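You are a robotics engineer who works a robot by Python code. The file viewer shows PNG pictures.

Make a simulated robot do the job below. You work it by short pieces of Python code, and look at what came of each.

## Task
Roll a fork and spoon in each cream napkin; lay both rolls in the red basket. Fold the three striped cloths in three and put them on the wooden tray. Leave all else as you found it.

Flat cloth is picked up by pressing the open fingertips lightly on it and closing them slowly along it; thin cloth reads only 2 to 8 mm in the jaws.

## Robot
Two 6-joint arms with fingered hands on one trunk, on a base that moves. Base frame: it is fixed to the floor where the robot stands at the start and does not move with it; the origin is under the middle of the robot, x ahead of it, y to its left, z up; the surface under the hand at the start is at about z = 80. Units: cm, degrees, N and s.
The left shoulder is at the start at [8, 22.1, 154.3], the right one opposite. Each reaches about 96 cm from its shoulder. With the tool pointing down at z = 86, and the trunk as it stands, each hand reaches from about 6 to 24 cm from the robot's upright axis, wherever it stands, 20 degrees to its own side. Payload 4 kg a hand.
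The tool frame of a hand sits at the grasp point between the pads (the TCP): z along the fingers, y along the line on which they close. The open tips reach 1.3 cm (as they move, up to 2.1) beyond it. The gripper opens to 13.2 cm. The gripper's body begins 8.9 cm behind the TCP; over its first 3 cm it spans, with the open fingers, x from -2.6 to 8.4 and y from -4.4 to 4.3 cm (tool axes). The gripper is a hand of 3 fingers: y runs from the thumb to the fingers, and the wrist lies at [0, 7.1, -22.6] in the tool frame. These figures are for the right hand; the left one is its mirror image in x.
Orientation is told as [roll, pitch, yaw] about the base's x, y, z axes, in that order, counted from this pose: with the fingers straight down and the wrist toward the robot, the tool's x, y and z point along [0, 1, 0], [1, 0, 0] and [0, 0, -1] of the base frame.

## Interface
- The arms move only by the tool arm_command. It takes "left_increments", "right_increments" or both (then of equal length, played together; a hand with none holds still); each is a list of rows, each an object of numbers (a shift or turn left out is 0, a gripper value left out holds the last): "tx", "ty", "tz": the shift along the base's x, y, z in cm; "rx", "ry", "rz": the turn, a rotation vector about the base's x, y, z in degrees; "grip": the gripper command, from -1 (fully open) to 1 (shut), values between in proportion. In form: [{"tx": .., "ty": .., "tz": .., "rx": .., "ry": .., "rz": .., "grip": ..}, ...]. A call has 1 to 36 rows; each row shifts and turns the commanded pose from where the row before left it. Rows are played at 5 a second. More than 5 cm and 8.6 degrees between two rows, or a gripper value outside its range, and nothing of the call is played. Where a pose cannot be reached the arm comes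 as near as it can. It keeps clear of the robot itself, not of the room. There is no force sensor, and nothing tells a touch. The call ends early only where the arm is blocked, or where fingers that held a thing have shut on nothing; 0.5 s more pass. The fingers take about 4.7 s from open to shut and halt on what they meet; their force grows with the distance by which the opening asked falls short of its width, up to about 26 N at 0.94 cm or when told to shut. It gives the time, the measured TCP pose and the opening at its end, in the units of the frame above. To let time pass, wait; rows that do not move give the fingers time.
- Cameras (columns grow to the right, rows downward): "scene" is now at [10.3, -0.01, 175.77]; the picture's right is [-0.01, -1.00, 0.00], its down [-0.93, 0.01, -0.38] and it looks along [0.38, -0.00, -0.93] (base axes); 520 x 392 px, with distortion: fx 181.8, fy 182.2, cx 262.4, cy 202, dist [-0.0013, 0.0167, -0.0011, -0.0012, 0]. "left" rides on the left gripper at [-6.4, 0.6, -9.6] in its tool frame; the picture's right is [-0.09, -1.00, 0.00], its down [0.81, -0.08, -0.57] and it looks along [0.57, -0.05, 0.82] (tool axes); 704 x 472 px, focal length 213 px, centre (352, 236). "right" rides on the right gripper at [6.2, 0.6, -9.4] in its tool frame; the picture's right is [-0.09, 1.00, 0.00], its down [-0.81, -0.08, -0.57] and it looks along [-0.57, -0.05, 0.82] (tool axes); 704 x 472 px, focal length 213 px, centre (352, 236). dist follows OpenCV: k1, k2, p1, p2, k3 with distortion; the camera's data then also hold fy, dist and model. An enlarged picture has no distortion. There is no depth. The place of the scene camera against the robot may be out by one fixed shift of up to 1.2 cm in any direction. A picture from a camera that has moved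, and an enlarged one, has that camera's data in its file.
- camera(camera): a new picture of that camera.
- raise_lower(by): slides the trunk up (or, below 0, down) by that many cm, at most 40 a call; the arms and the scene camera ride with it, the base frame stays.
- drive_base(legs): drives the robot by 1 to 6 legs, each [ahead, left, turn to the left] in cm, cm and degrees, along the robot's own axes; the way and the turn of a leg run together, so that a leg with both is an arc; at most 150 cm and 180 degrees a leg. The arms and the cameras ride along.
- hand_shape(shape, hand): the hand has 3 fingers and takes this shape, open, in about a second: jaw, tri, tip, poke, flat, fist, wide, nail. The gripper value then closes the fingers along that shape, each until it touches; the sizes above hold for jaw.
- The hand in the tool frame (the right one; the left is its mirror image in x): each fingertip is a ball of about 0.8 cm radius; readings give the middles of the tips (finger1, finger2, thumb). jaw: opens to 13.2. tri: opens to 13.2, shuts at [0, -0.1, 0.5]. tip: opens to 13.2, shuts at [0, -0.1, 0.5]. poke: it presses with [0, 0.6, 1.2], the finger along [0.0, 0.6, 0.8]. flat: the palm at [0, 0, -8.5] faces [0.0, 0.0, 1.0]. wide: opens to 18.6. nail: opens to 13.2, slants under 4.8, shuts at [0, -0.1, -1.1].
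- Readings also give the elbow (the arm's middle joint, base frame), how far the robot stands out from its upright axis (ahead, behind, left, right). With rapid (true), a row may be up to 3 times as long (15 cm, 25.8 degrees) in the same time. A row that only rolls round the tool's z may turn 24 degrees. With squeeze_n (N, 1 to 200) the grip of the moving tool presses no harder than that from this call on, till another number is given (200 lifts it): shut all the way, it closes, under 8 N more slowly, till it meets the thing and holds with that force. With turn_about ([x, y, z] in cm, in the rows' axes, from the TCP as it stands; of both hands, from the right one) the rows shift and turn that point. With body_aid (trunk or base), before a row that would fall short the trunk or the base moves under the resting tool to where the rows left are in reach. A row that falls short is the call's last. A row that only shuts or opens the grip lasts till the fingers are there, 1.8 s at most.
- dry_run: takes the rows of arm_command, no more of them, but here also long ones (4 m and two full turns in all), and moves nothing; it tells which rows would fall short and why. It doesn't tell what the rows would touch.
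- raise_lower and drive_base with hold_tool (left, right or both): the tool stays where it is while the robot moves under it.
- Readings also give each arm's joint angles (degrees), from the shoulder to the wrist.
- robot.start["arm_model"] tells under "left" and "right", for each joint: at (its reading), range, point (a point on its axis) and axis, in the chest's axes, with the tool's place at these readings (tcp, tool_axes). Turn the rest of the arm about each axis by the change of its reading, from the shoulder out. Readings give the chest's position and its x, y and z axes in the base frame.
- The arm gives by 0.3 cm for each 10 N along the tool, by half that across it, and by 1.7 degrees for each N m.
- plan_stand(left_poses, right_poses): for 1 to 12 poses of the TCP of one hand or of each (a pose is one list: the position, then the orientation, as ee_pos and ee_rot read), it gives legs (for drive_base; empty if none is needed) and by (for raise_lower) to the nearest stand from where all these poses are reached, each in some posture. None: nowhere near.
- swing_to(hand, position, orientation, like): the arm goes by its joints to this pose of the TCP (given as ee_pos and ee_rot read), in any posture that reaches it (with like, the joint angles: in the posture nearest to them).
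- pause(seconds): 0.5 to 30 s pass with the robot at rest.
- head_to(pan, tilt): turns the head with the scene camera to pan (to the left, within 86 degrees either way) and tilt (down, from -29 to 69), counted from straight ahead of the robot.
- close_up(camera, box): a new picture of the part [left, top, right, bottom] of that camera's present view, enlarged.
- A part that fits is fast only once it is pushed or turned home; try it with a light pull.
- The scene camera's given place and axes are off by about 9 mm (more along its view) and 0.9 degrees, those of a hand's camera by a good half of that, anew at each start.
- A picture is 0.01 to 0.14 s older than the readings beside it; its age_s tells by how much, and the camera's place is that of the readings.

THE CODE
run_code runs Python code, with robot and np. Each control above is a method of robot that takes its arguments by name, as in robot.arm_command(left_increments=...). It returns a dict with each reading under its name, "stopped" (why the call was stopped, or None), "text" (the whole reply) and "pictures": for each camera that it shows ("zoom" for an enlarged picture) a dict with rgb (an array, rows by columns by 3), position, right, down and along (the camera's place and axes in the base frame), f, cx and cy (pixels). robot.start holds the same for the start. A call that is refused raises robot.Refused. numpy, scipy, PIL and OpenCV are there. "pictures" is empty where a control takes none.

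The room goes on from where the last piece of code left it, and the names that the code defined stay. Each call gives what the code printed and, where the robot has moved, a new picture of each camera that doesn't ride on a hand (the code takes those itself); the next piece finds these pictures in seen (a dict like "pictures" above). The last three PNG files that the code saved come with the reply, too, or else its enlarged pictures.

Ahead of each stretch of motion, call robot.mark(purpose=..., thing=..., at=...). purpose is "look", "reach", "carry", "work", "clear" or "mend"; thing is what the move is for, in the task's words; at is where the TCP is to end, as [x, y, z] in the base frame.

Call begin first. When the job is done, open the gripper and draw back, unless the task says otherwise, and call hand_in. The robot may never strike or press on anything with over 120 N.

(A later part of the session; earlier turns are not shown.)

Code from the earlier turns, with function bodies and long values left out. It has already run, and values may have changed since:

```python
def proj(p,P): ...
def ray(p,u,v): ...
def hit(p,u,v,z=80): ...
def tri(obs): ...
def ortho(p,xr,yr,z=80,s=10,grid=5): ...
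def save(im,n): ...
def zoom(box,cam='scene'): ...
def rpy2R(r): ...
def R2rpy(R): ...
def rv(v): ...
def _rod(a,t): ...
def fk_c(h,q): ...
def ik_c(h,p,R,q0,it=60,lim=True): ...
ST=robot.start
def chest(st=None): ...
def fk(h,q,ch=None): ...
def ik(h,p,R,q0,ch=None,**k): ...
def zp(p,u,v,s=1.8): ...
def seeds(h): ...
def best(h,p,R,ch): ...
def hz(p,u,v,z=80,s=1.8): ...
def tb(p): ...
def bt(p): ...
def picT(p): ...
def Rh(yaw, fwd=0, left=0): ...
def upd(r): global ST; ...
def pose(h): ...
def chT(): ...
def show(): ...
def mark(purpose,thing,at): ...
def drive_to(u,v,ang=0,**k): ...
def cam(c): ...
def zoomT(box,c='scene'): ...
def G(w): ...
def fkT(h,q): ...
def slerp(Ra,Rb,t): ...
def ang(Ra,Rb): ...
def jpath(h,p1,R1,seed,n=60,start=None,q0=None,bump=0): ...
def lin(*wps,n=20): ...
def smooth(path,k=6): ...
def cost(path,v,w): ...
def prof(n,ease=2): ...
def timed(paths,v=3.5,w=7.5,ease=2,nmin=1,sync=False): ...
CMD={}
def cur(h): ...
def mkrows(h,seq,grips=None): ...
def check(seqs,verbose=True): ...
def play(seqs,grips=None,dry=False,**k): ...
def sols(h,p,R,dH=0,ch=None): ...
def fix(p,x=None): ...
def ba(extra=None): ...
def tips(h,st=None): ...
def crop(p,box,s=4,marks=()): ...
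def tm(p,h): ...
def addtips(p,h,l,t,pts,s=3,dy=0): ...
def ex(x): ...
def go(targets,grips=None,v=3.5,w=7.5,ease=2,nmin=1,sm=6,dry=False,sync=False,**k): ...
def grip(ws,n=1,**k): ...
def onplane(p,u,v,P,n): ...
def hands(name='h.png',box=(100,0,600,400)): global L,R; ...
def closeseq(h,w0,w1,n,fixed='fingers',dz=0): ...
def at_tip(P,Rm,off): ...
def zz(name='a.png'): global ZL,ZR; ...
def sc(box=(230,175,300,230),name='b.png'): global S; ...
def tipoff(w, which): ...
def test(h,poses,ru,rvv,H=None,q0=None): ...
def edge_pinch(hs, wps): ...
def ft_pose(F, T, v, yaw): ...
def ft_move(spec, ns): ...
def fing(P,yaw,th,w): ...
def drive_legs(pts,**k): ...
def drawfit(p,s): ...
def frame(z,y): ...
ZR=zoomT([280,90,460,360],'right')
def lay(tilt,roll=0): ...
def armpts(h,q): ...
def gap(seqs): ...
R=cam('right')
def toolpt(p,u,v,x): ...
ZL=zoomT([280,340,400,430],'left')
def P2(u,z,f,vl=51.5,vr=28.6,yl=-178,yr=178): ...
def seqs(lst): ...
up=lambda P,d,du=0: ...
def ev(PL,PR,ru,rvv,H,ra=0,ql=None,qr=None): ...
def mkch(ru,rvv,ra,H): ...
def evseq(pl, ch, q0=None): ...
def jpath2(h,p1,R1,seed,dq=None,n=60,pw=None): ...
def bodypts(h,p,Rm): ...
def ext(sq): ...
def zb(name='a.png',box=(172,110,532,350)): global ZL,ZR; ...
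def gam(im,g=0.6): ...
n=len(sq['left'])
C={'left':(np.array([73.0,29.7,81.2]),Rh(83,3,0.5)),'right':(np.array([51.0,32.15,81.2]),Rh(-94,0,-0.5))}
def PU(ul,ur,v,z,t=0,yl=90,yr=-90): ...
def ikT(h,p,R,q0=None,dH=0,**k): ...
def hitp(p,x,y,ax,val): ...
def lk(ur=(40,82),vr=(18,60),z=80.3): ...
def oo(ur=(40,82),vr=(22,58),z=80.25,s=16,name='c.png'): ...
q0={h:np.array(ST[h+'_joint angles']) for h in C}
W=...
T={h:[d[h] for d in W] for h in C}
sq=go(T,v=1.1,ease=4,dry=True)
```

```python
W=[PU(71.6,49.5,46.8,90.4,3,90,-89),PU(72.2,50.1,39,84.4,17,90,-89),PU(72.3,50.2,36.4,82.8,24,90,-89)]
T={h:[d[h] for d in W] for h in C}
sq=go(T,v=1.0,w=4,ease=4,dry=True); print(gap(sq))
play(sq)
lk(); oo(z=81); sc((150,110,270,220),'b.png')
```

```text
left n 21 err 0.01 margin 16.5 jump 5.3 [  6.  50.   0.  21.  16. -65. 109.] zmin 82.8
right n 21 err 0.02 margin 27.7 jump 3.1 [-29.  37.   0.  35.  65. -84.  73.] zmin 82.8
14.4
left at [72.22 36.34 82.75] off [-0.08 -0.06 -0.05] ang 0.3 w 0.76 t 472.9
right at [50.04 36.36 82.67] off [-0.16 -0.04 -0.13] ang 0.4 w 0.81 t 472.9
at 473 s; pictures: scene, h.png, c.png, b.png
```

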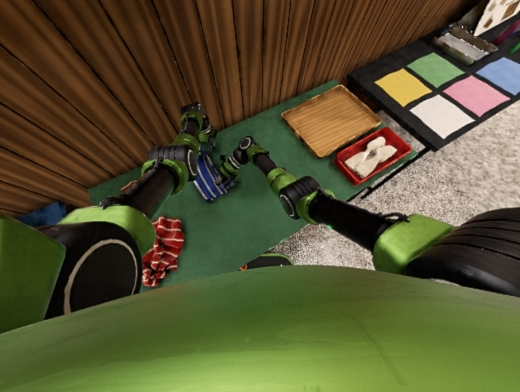

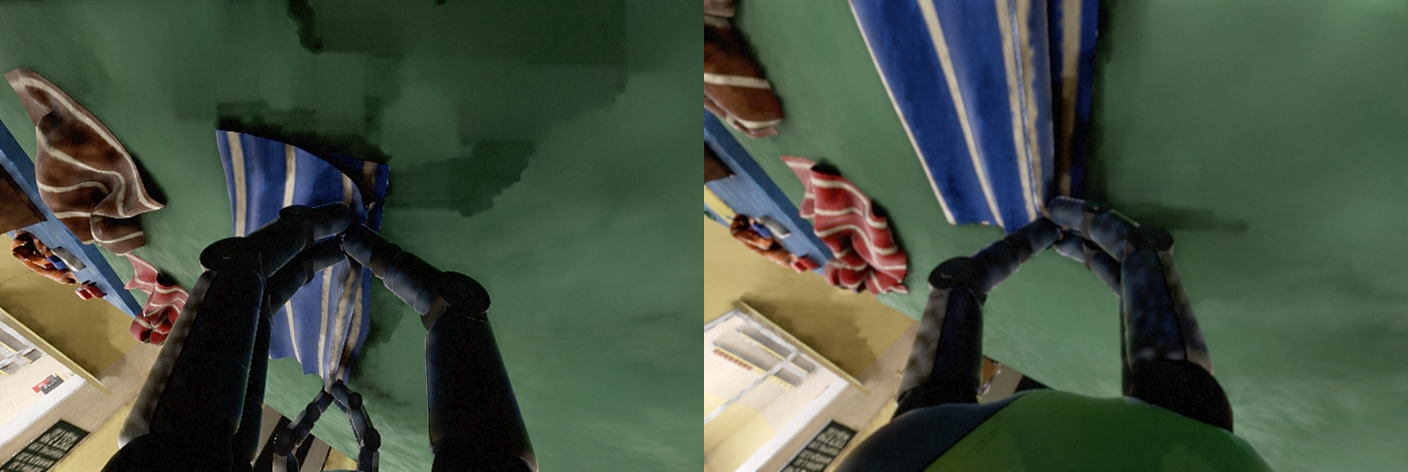

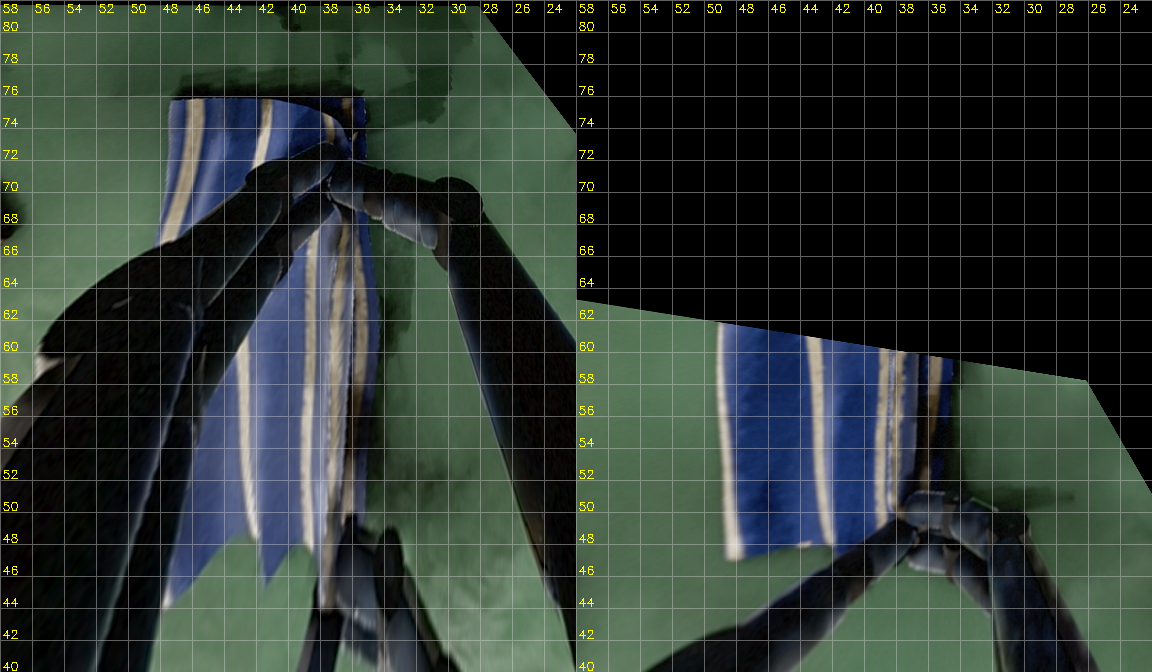

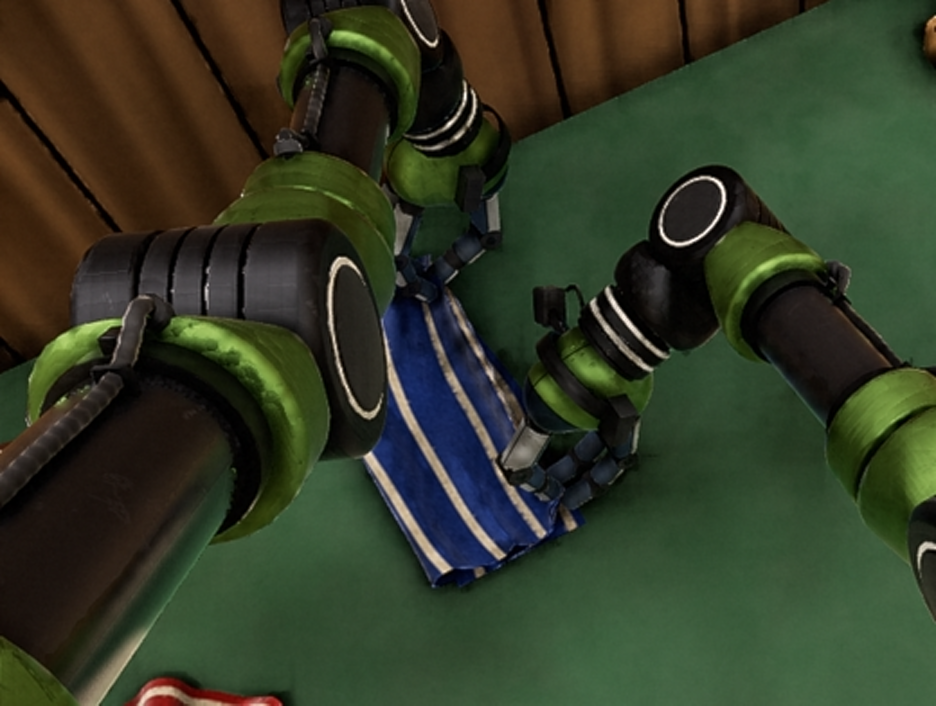

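```python
W=PU(72.3,50.2,35.0,82.3,28,90,-89)
go({h:[W[h]] for h in W},v=0.6,w=3)
mark('clear','blue striped cloth',[50.2,40,87])
W2=PU(72.3,50.2,34.8,82.7,28,90,-89)
play({h:[W[h],(0.5*(W[h][0]+W2[h][0]),W[h][1]),W2[h],W2[h]] for h in W},{h:[1.4,2.0,2.6,2.6] for h in W})
W=[PU(72.3,50.2,34.0,85.3,24,90,-89),PU(72.4,50.2,38,88,10,90,-89),PU(72.6,50.2,45,87,0,90,-90)]
T={h:[d[h] for d in W] for h in C}
sq=go(T,v=1.8,w=5,dry=True); print(gap(sq)); n=len(sq['left'])
play(sq,{h:[2.6]*3+[6]*(n-3) for h in C})
lk(); oo(z=81); sc((150,110,270,220),'b.png')
```

```text
left n 5 err 1.26 margin 10.1 jump 9.8 [  3.  48.   0.  25.  11. -67. 114.] zmin 82.3
right n 5 err 0.02 margin 22.9 jump 4.0 [-27.  41.   0.  25.  68. -85.  65.] zmin 82.3
Traceback (most recent call last):
  File "code166", line 2, in <module>
    go({h:[W[h]] for h in W},v=0.6,w=3)
    ~~^^^^^^^^^^^^^^^^^^^^^^^^^^^^^^^^^
  File "code18", line 7, in go
    if not ok: check(sq); raise RuntimeError('not reachable')
                          ^^^^^^^^^^^^^^^^^^^^^^^^^^^^^^^^^^^
RuntimeError: not reachable
at 473 s; pictures: none, as the robot has not moved
```

```python
mark('work','blue striped cloth',[50,35,82.3])
def PU2(ul,ur,v,z,tl,tr): return {'left':PU(ul,ur,v,z,tl,90,-89)['left'],'right':PU(ul,ur,v,z,tr,90,-89)['right']}
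W=PU2(72.0,49.9,35.0,82.3,20,28)
go({h:[W[h]] for h in W},v=0.6,w=3)
mark('clear','blue striped cloth',[50.2,40,87])
W2=PU2(72.0,49.9,34.8,82.7,20,28)
play({h:[W[h],(0.5*(W[h][0]+W2[h][0]),W[h][1]),W2[h],W2[h]] for h in W},{h:[1.4,2.0,2.6,2.6] for h in W})
W=[PU2(72,50,34.0,85.3,18,24),PU(72.2,50.2,38,88,10,90,-89),PU(72.6,50.2,45,87,0,90,-90)]
T={h:[d[h] for d in W] for h in C}
sq=go(T,v=1.8,w=5,dry=True); print(gap(sq)); n=len(sq['left'])
play(sq,{h:[2.6]*3+[6]*(n-3) for h in C})
lk(); oo(z=81); sc((150,110,270,220),'b.png')
```

```text
left at [71.89 34.97 82.27] off [-0.11 -0.03 -0.03] ang 0.2 w 0.76 t 475.0
right at [49.75 34.96 82.15] off [-0.15 -0.04 -0.15] ang 0.3 w 0.81 t 475.0
left at [71.81 34.78 82.65] off [-0.19 -0.02 -0.05] ang 0.3 w 2.51 t 476.5
right at [49.67 34.78 82.53] off [-0.23 -0.02 -0.17] ang 0.3 w 2.51 t 476.5
left n 10 err 0.01 margin 27.8 jump 8.9 [ 23.  32.   0.  60.  40. -86.  98.] zmin 83.3
right n 10 err 0.01 margin 26.2 jump 8.6 [-46.  36.   0.  54.  39. -80. 101.] zmin 83.3
16.9
left at [72.39 45.02 86.96] off [-0.21  0.02 -0.04] ang 0.2 w 5.89 t 479.5
right at [49.96 44.98 86.86] off [-0.24 -0.02 -0.14] ang 0.4 w 5.91 t 479.5
at 479 s; pictures: scene, h.png, c.png, b.png
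```

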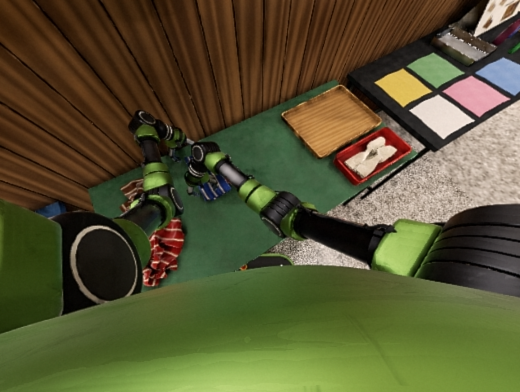

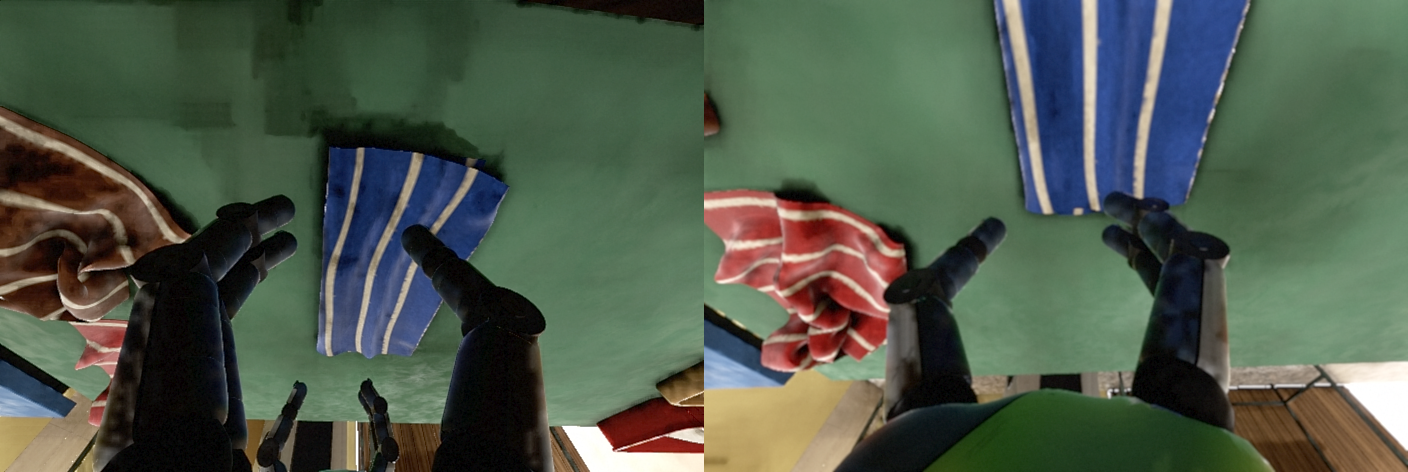

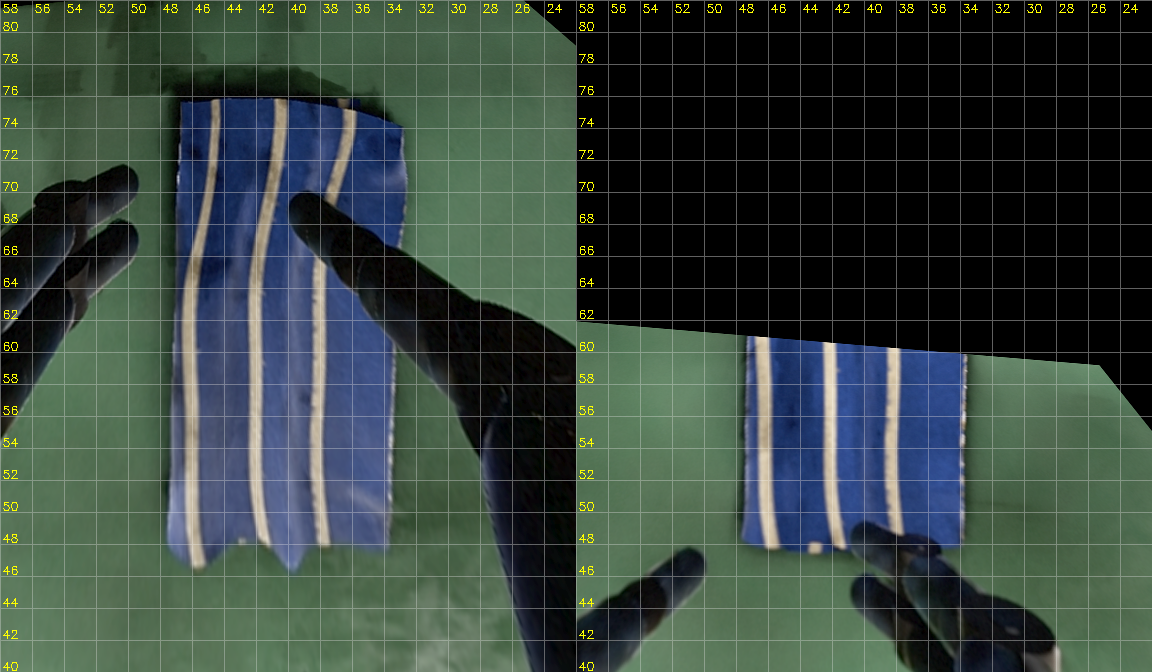

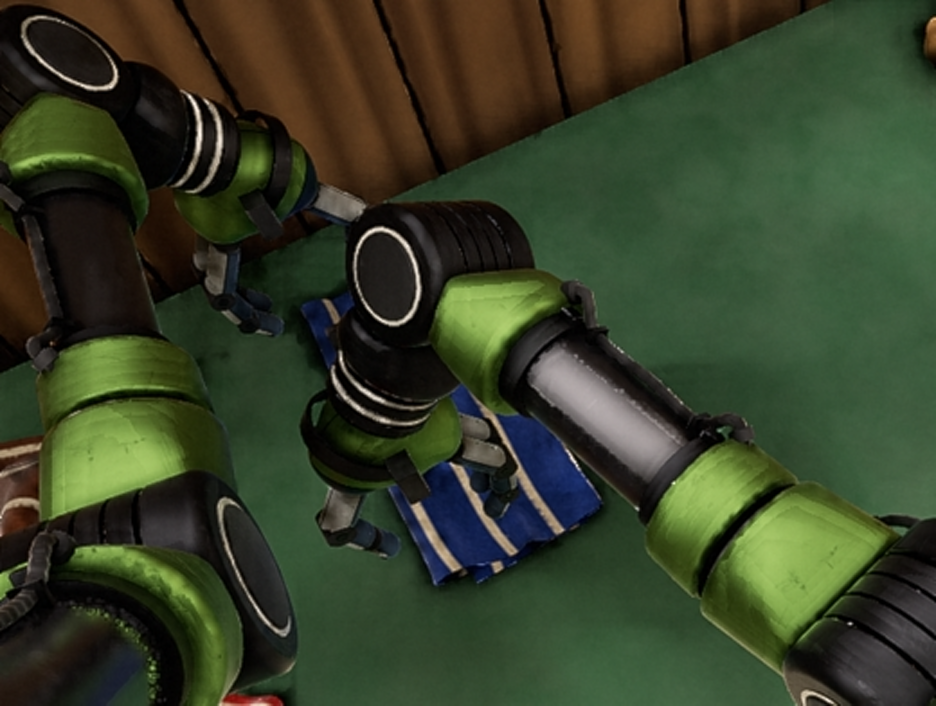

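```python
mark('reach','blue striped cloth',[50.5,45.5,81.45])
D={'left':(np.array([72.9,45.0,81.5]),rv([-3.5,0,0])@Rh(89)),'right':(np.array([50.6,45.5,81.5]),rv([-5.5,0,0])@Rh(-90))}
go({h:[up(D[h],1.5),D[h]] for h in D},grips={'left':4.6,'right':4.6},v=1.2,ease=3)
print(tips('left'),tips('right')); zb()
```

```text
left at [72.73 44.99 81.62] off [-0.17 -0.01  0.12] ang 0.2 w 4.53 t 481.5
right at [50.43 45.6  81.66] off [-0.17  0.1   0.16] ang 0.4 w 4.49 t 481.5
[[74.01228766 47.96676261 80.97373887]
 [71.62237313 47.99630824 80.93858758]
 [72.71420575 41.7820351  81.38547785]] [[51.6577786  42.43274614 81.31415322]
 [49.20765643 42.54953667 81.47774219]
 [50.45665028 48.65399396 81.09106977]]
at 482 s; pictures: scene, a.png
```

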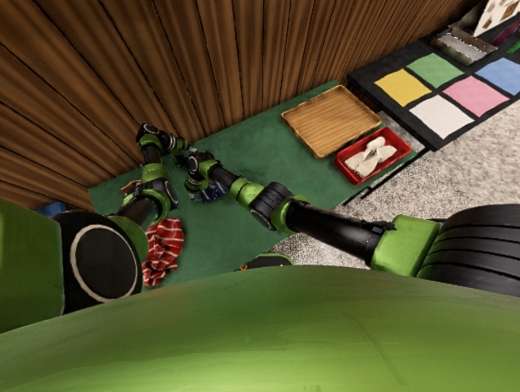

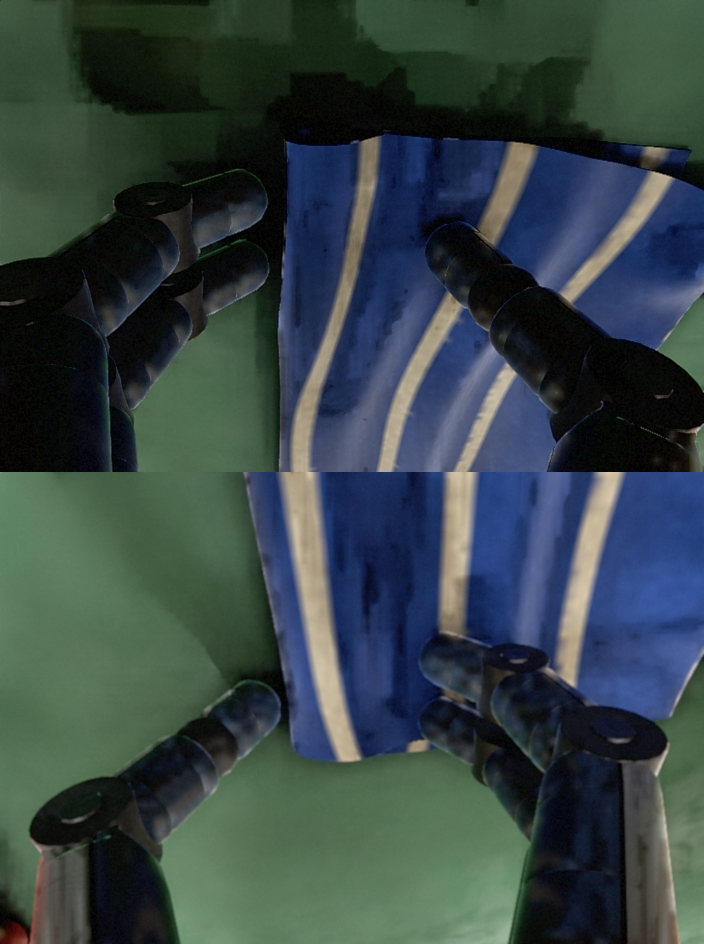

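```python
mark('work','blue striped cloth',[50.5,43.5,81.3])
sl,wl=closeseq('left',4.6,2.2,7,'thumb',dz=-0.28); sr,wr=closeseq('right',4.6,2.2,7,'fingers',dz=-0.3)
play({'left':sl,'right':sr},{'left':wl,'right':wr})
print(tips('left'),tips('right')); zb()
```

```text
left at [72.81 43.83 81.54] off [-0.06  0.03  0.25] ang 0.2 w 2.3 t 483.5
right at [50.45 44.29 81.56] off [-0.15 -0.02  0.24] ang 0.2 w 2.21 t 483.5
[[74.0227915  45.70364335 80.93493913]
 [71.63286058 45.72324695 80.9702364 ]
 [72.82948913 41.67389756 81.25755082]] [[51.73404791 42.14780821 81.19390025]
 [49.27367529 42.25026164 81.30376322]
 [50.4602754  46.09112532 81.08502496]]
at 484 s; pictures: scene, a.png
```

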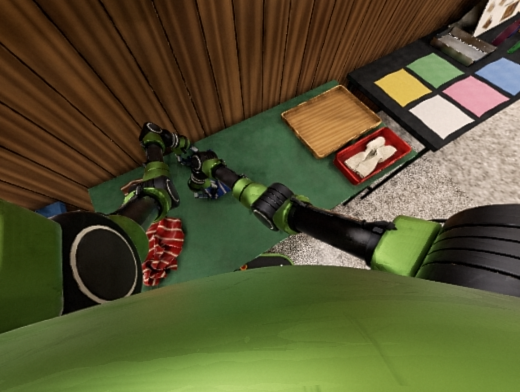

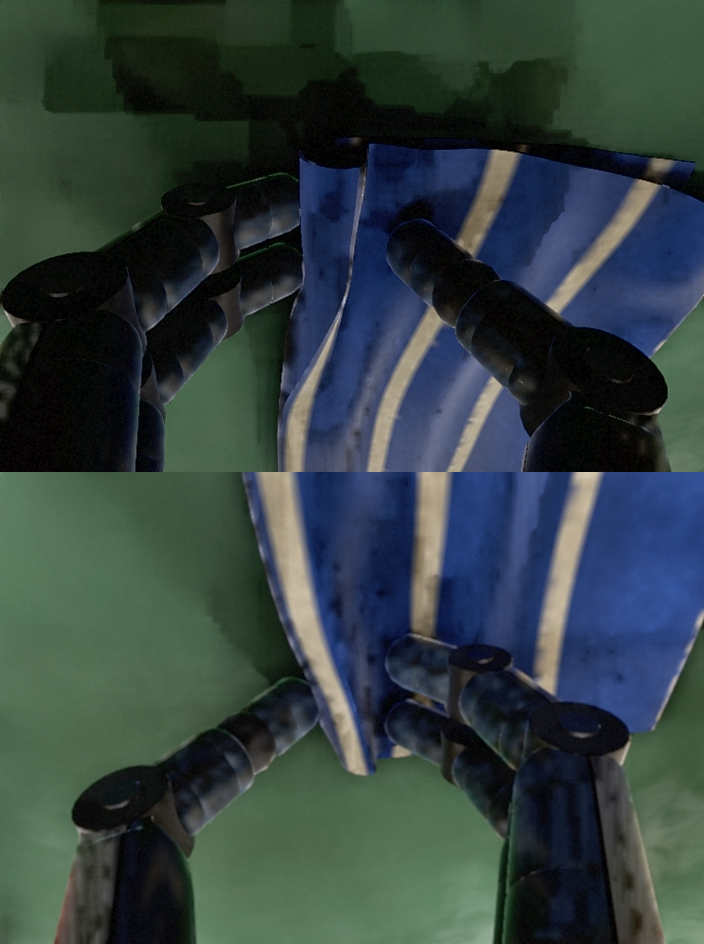

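```python
sl,wl=closeseq('left',2.2,0.6,5,'thumb',dz=-0.05); sr,wr=closeseq('right',2.2,0.6,5,'fingers',dz=-0.05)
play({'left':sl+[sl[-1]]*2,'right':sr+[sr[-1]]*2},{'left':wl+[0,0],'right':wr+[0,0]})
zb('a.png')
mark('carry','blue striped cloth',[46.5,-27,82.8])
a=cur('left'); b=cur('right')
go({'left':[(a[0]+np.array([0,-1.2,4.5]),a[1])],'right':[(b[0]+np.array([0,-1.5,4.5]),b[1])]},v=1.0,ease=3)
zb('d.png'); sc((170,140,250,215),'b.png')
```

```text
left at [72.73 43.02 81.29] off [-0.13  0.02 -0.  ] ang 0.3 w 1.06 t 485.5
right at [50.5  43.55 81.39] off [-0.1   0.04  0.05] ang 0.2 w 1.15 t 485.5
left at [72.74 41.78 85.68] off [-0.12 -0.03 -0.11] ang 0.4 w 0.99 t 487.7
right at [50.45 41.92 85.7 ] off [-0.15 -0.09 -0.14] ang 0.2 w 1.15 t 487.7
at 488 s; pictures: scene, a.png, d.png, b.png
```

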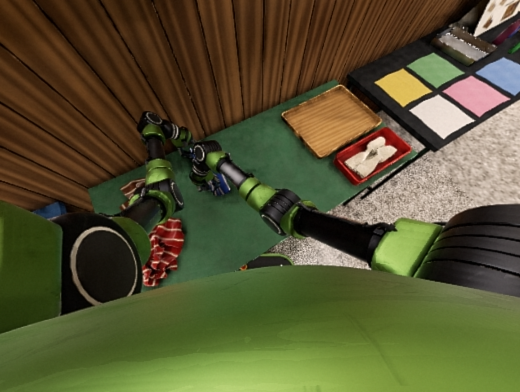

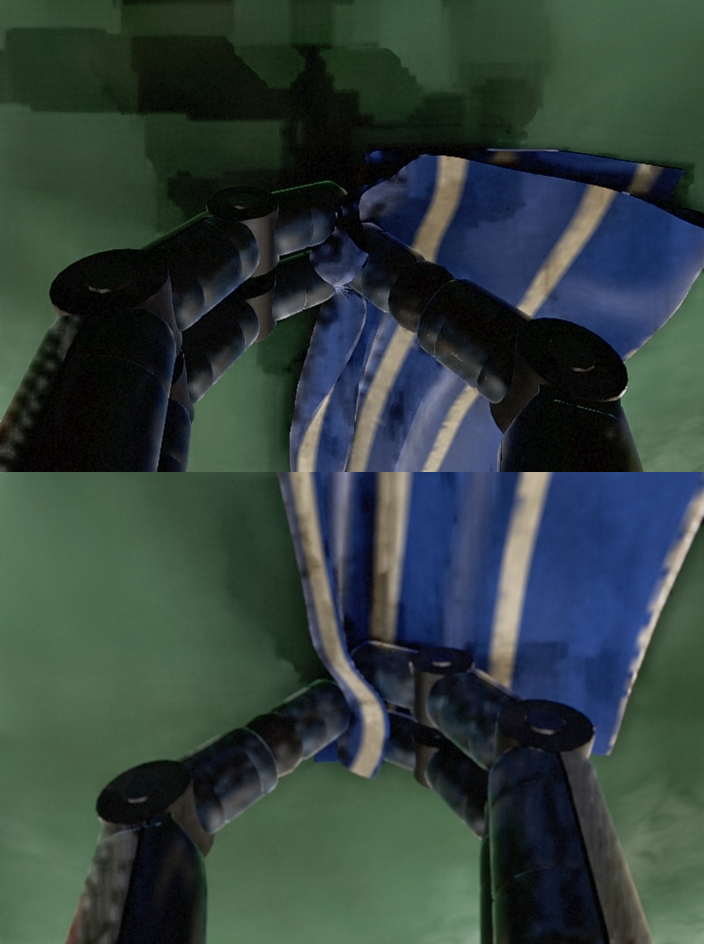

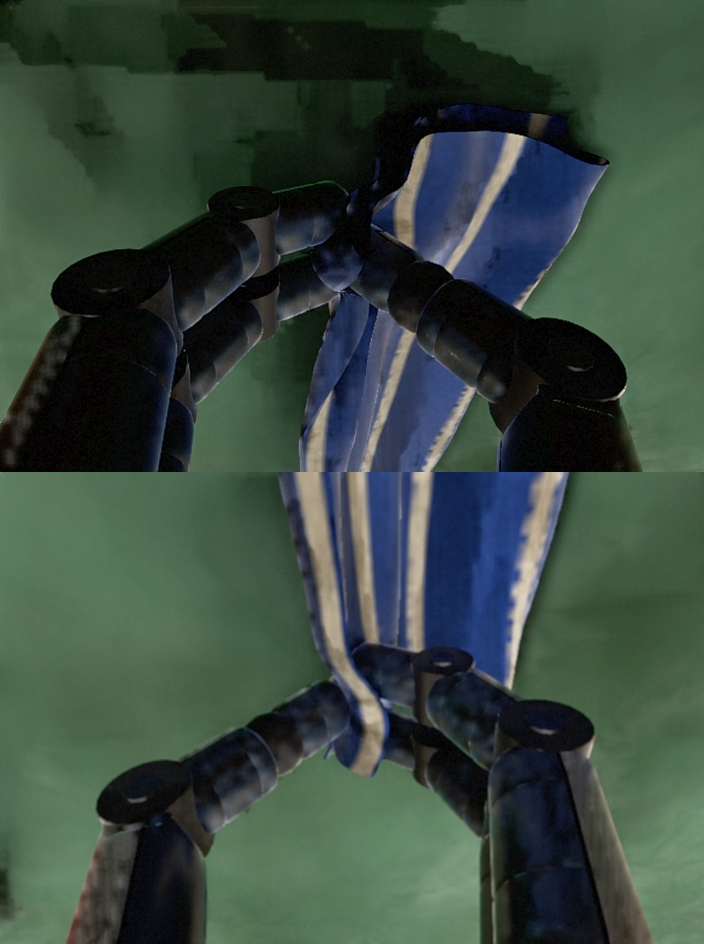

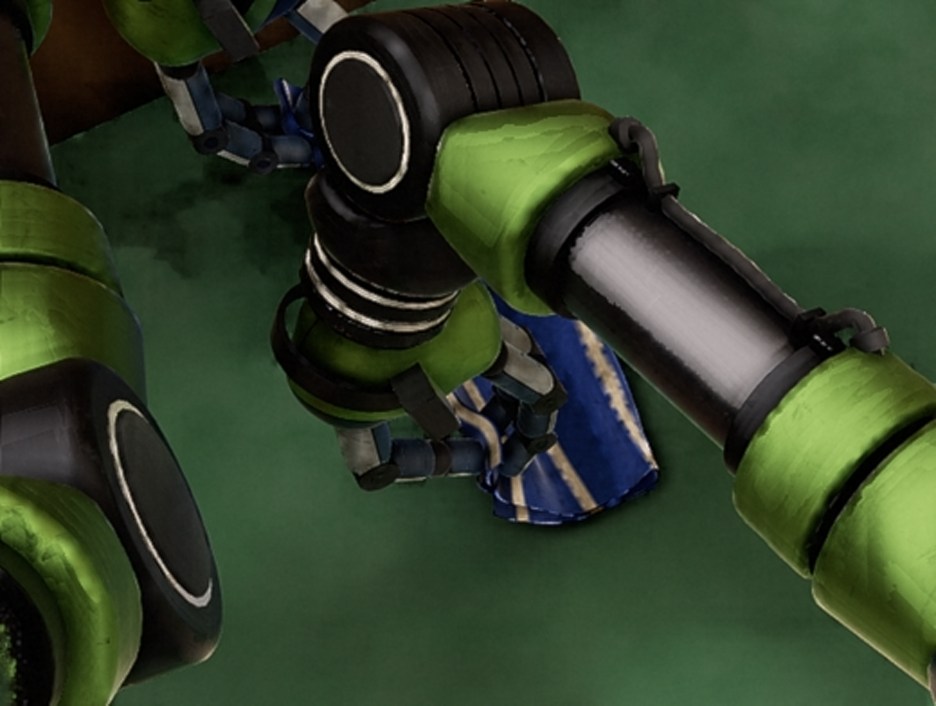

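```python
W=[PU(71.5,49.2,38.5,91,-2,89.5,-90),PU(69.6,47.3,35,98.5,0,90,-90)]
T={h:[d[h] for d in W] for h in C}
sq=go(T,v=1.5,ease=3,dry=True); print(gap(sq)); play(sq)
zb('a.png'); sc((175,120,255,195),'b.png')
```

```text
left n 13 err 0.02 margin 20.5 jump 2.8 [ 12.  32.   0.  78.  38. -95. 117.] zmin 86.1
right n 13 err 0.02 margin 11.0 jump 4.0 [ -37.   29.    0.   84.   41. -104.  110.] zmin 86.1
17.0
left at [69.41 34.99 98.41] off [-0.19 -0.01 -0.09] ang 0.2 w 0.99 t 490.7
right at [47.08 34.87 98.36] off [-0.22 -0.13 -0.14] ang 0.2 w 1.15 t 490.7
at 491 s; pictures: scene, a.png, b.png
```

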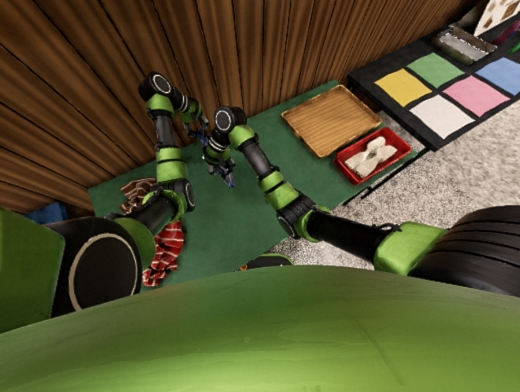

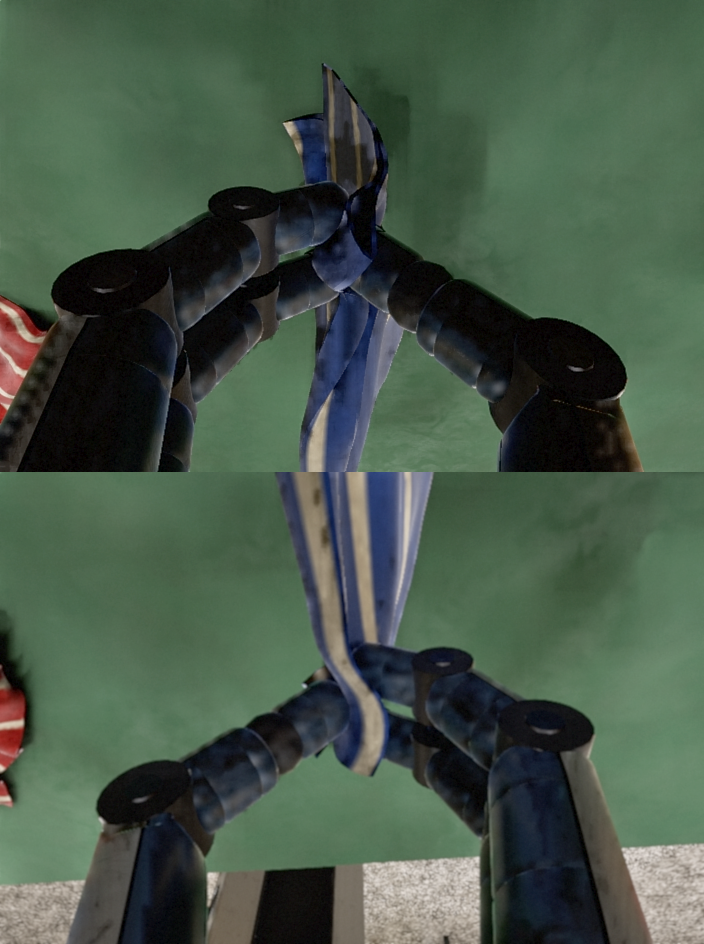

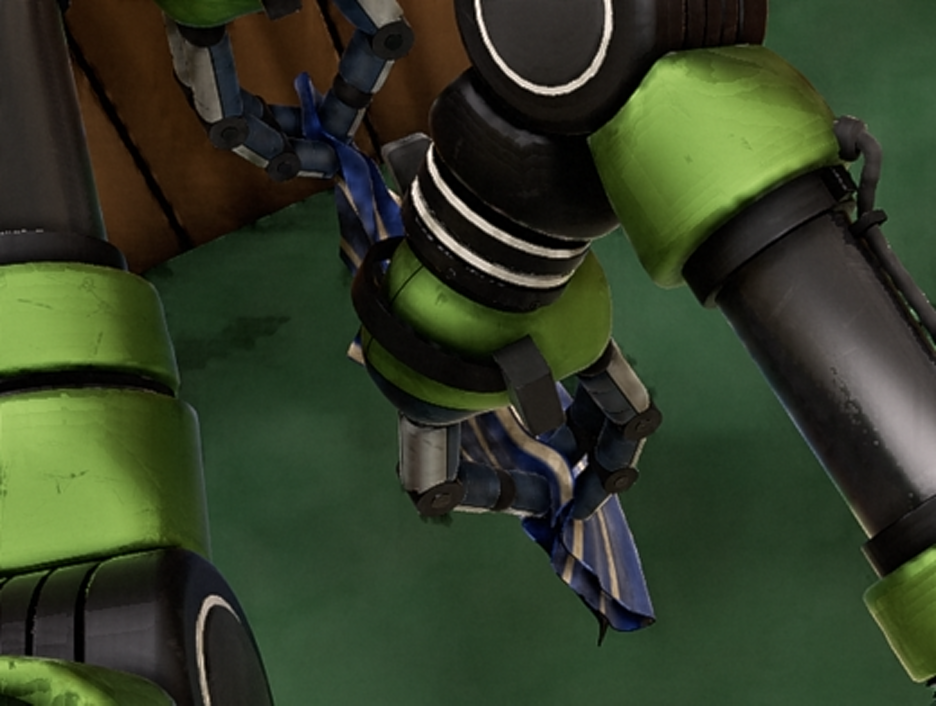

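```python
for a in[(285,122),(323,64)]:
    print(a,tri([(fix(ZL),*a),zp(fix(S),350,353)]))
print(tri([(fix(ZR),304,683-472),zp(fix(S),600,645)]))
print(tri([(fix(ZR),316,756-472),zp(fix(S),524,522)]))
p=zoomT((290,125,400,235),'left'); q=zoomT((290,170,400,280),'right'); save(gam(np.hstack([p['rgb'],q['rgb']]),0.55),'a.png')
sc((200,145,240,192),'b.png')
```

```text
(285, 122) (array([68.43125347, 38.32384337, 85.56706227]), [0.019476111199270604, 0.019476111199273297])
(323, 64) (array([70.97467921, 37.38273324, 82.32992054]), [0.7949249827482471, 0.7949249827482445])
(array([43.67581403, 36.36410825, 91.22073656]), [1.025265294358428, 1.0252652943584264])
(array([45.85667857, 36.03005892, 99.27201915]), [0.12265419986937733, 0.12265419986938712])
at 491 s; pictures: a.png, b.png
```

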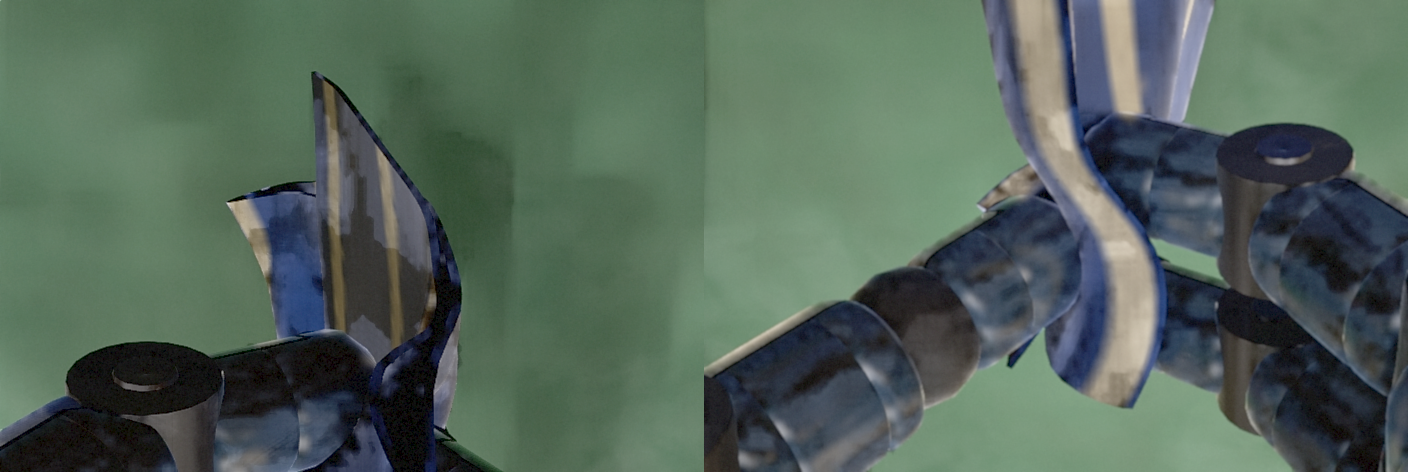

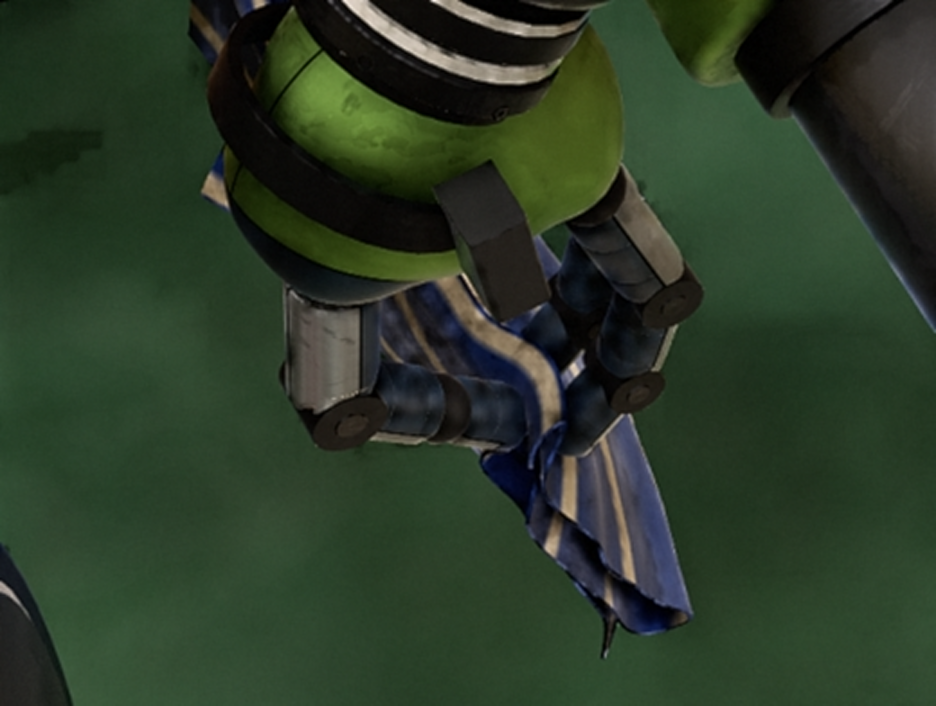

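```python
W=[PU(69,46.7,22,98.5,4,90,-90)]
T={h:[d[h] for d in W] for h in C}
sq=go(T,v=1.8,ease=3,dry=True); print(gap(sq))
play(sq)
zb('a.png'); sc((205,120,285,195),'b.png')
```

```text
left n 11 err 0.02 margin 20.7 jump 2.6 [ -1.  43.   0.  61.  30. -84. 124.] zmin 98.5
right n 11 err 0.02 margin 2.5 jump 1.9 [ -21.   28.    0.   84.   48. -112.  100.] zmin 98.5
18.5
left at [68.8  21.89 98.41] off [-0.2  -0.11 -0.09] ang 0.4 w 0.97 t 493.9
right at [46.47 21.81 98.43] off [-0.23 -0.19 -0.07] ang 0.2 w 1.15 t 493.9
at 494 s; pictures: scene, a.png, b.png
```

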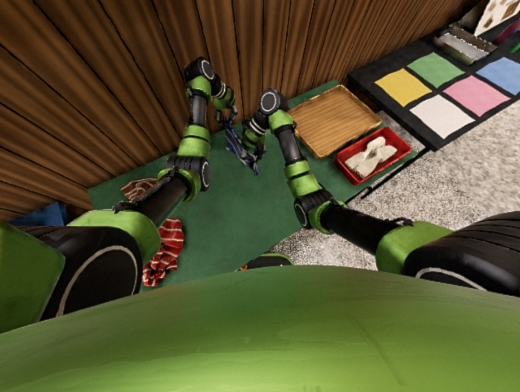

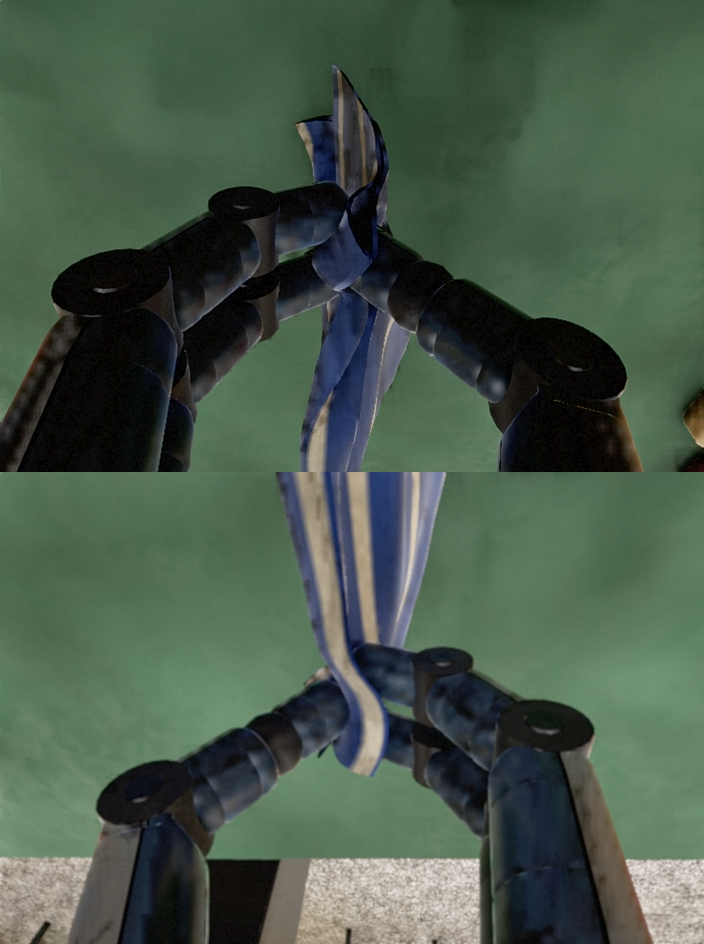

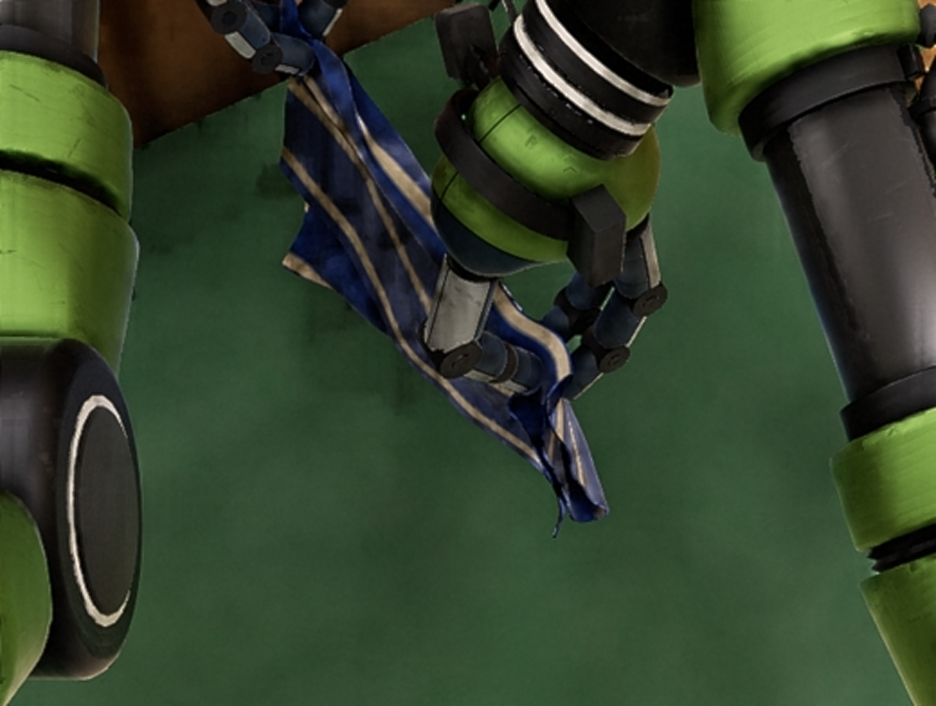

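```python
mark('carry','blue striped cloth',[46.9,-26.5,83])
drive_to(-2,9.5,-31); CMD.clear(); show()
drive_to(-2,-9,-31,hold_tool='both'); CMD.clear(); show()
lk(); sc((150,90,310,230),'b.png')
oo((36,80),(-44,-6),83,15)
```

```text
left [ 69.23 -14.5   98.43] [ 0.1 -3.9 90. ] w 0.97 jaw q [-0.9, 41.6, 0.0, 63.4, 30.2, -84.6, 124.7]
right [ 46.93 -14.49  98.33] [ -0.1   4.  -90.1] w 1.15 jaw q [-21.4, 27.6, 0.0, 85.6, 48.0, -113.0, 100.1]
robot [-1.67  9.23] -31.1 H 142.03 t 497.0
left [ 69.25 -14.48  98.42] [ 0.1 -3.8 89.9] w 0.97 jaw q [15.6, 29.7, 0.0, 84.1, 35.3, -100.3, 116.3]
right [ 47.   -14.45  98.34] [ -0.2   3.9 -90.2] w 1.15 jaw q [-40.7, 28.2, 0.0, 84.6, 43.9, -99.9, 112.7]
robot [-2.13 -9.32] -31.2 H 142.03 t 501.4
at 502 s; pictures: scene, h.png, b.png, c.png
```

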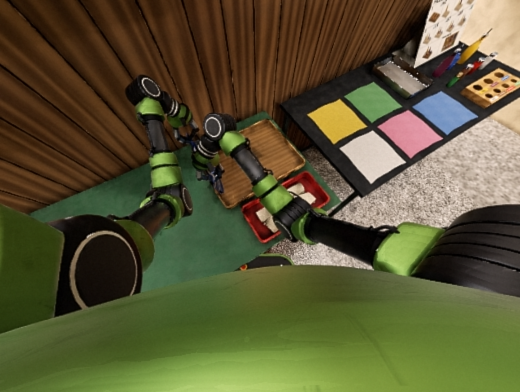

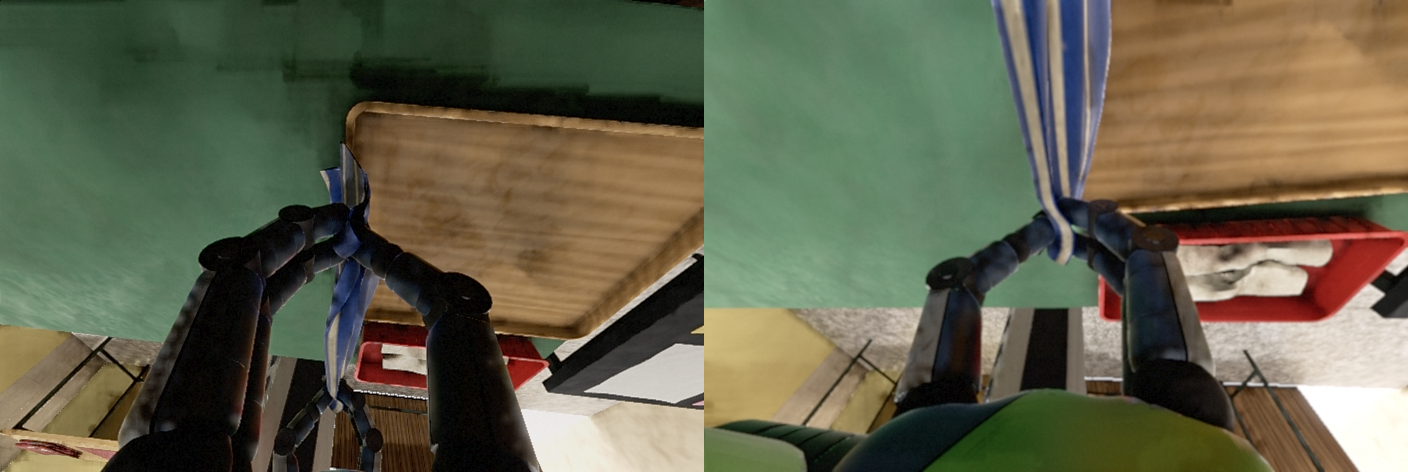

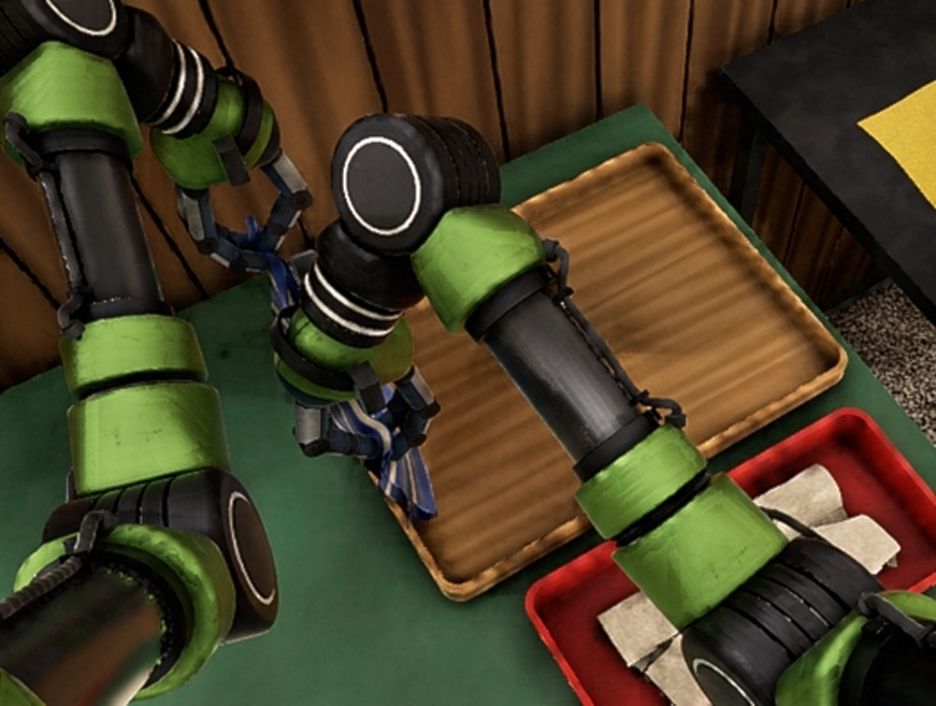

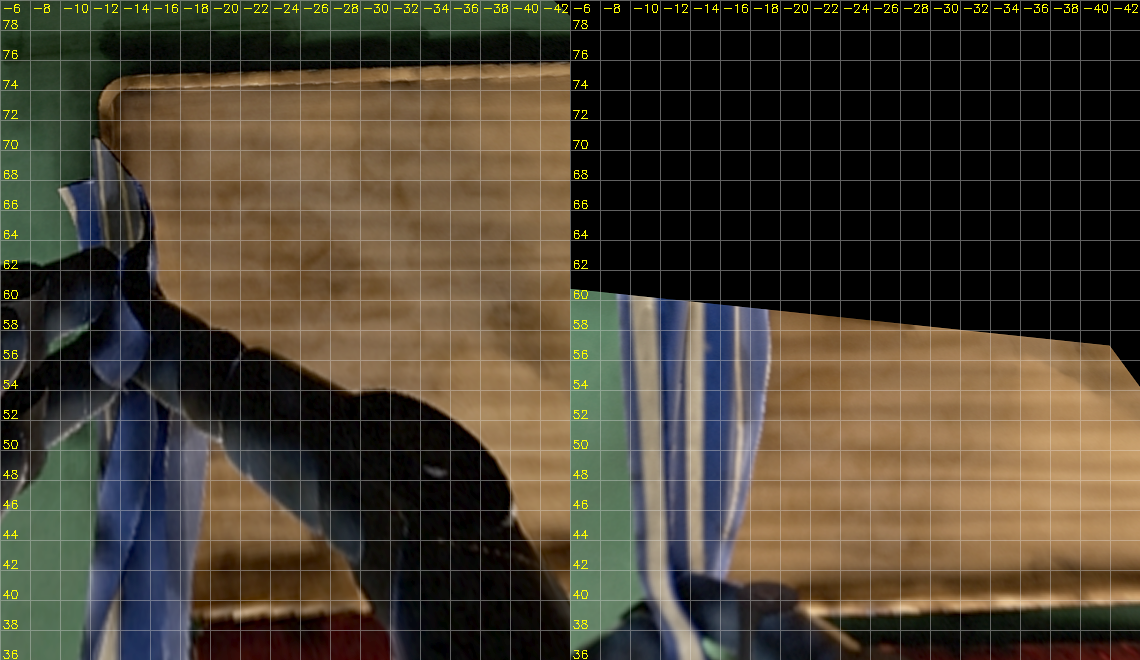

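```python
def PV(vl,vr,z,tl,tr=None,ul=69.3,ur=47.0):
    return {'left':(np.array([ul,vl,z]),rv([tl,0,0])@Rh(90)),'right':(np.array([ur,vr,z]),rv([tl if tr is None else tr,0,0])@Rh(-90))}
W=[PV(-13.2,-12.8,94.3,4),PV(-15.5,-15,92,6),PV(-21,-20.5,88.6,14),PV(-26,-25.5,83.8,24,28)]
T={h:[d[h] for d in W] for h in C}
sq=go(T,v=1.0,w=4,ease=3,dry=True,sm=4); print(gap(sq)); play(sq)
lk(); sc((170,120,280,220),'b.png')
oo((38,78),(-40,-8),81.3,17)
```

```text
left n 24 err 0.17 margin 10.1 jump 10.8 [ -2.  55.   0.  12.  16. -59. 116.] zmin 83.8
right n 24 err 0.02 margin 15.6 jump 3.8 [-20.  30.   0.  47.  66. -95.  74.] zmin 83.8
16.7
left at [ 69.35 -26.22  83.61] off [ 0.05 -0.22 -0.19] ang 0.1 w 0.97 t 507.5
right at [ 47.03 -25.63  83.87] off [ 0.03 -0.13  0.07] ang 0.4 w 1.15 t 507.5
at 508 s; pictures: scene, h.png, b.png, c.png
```

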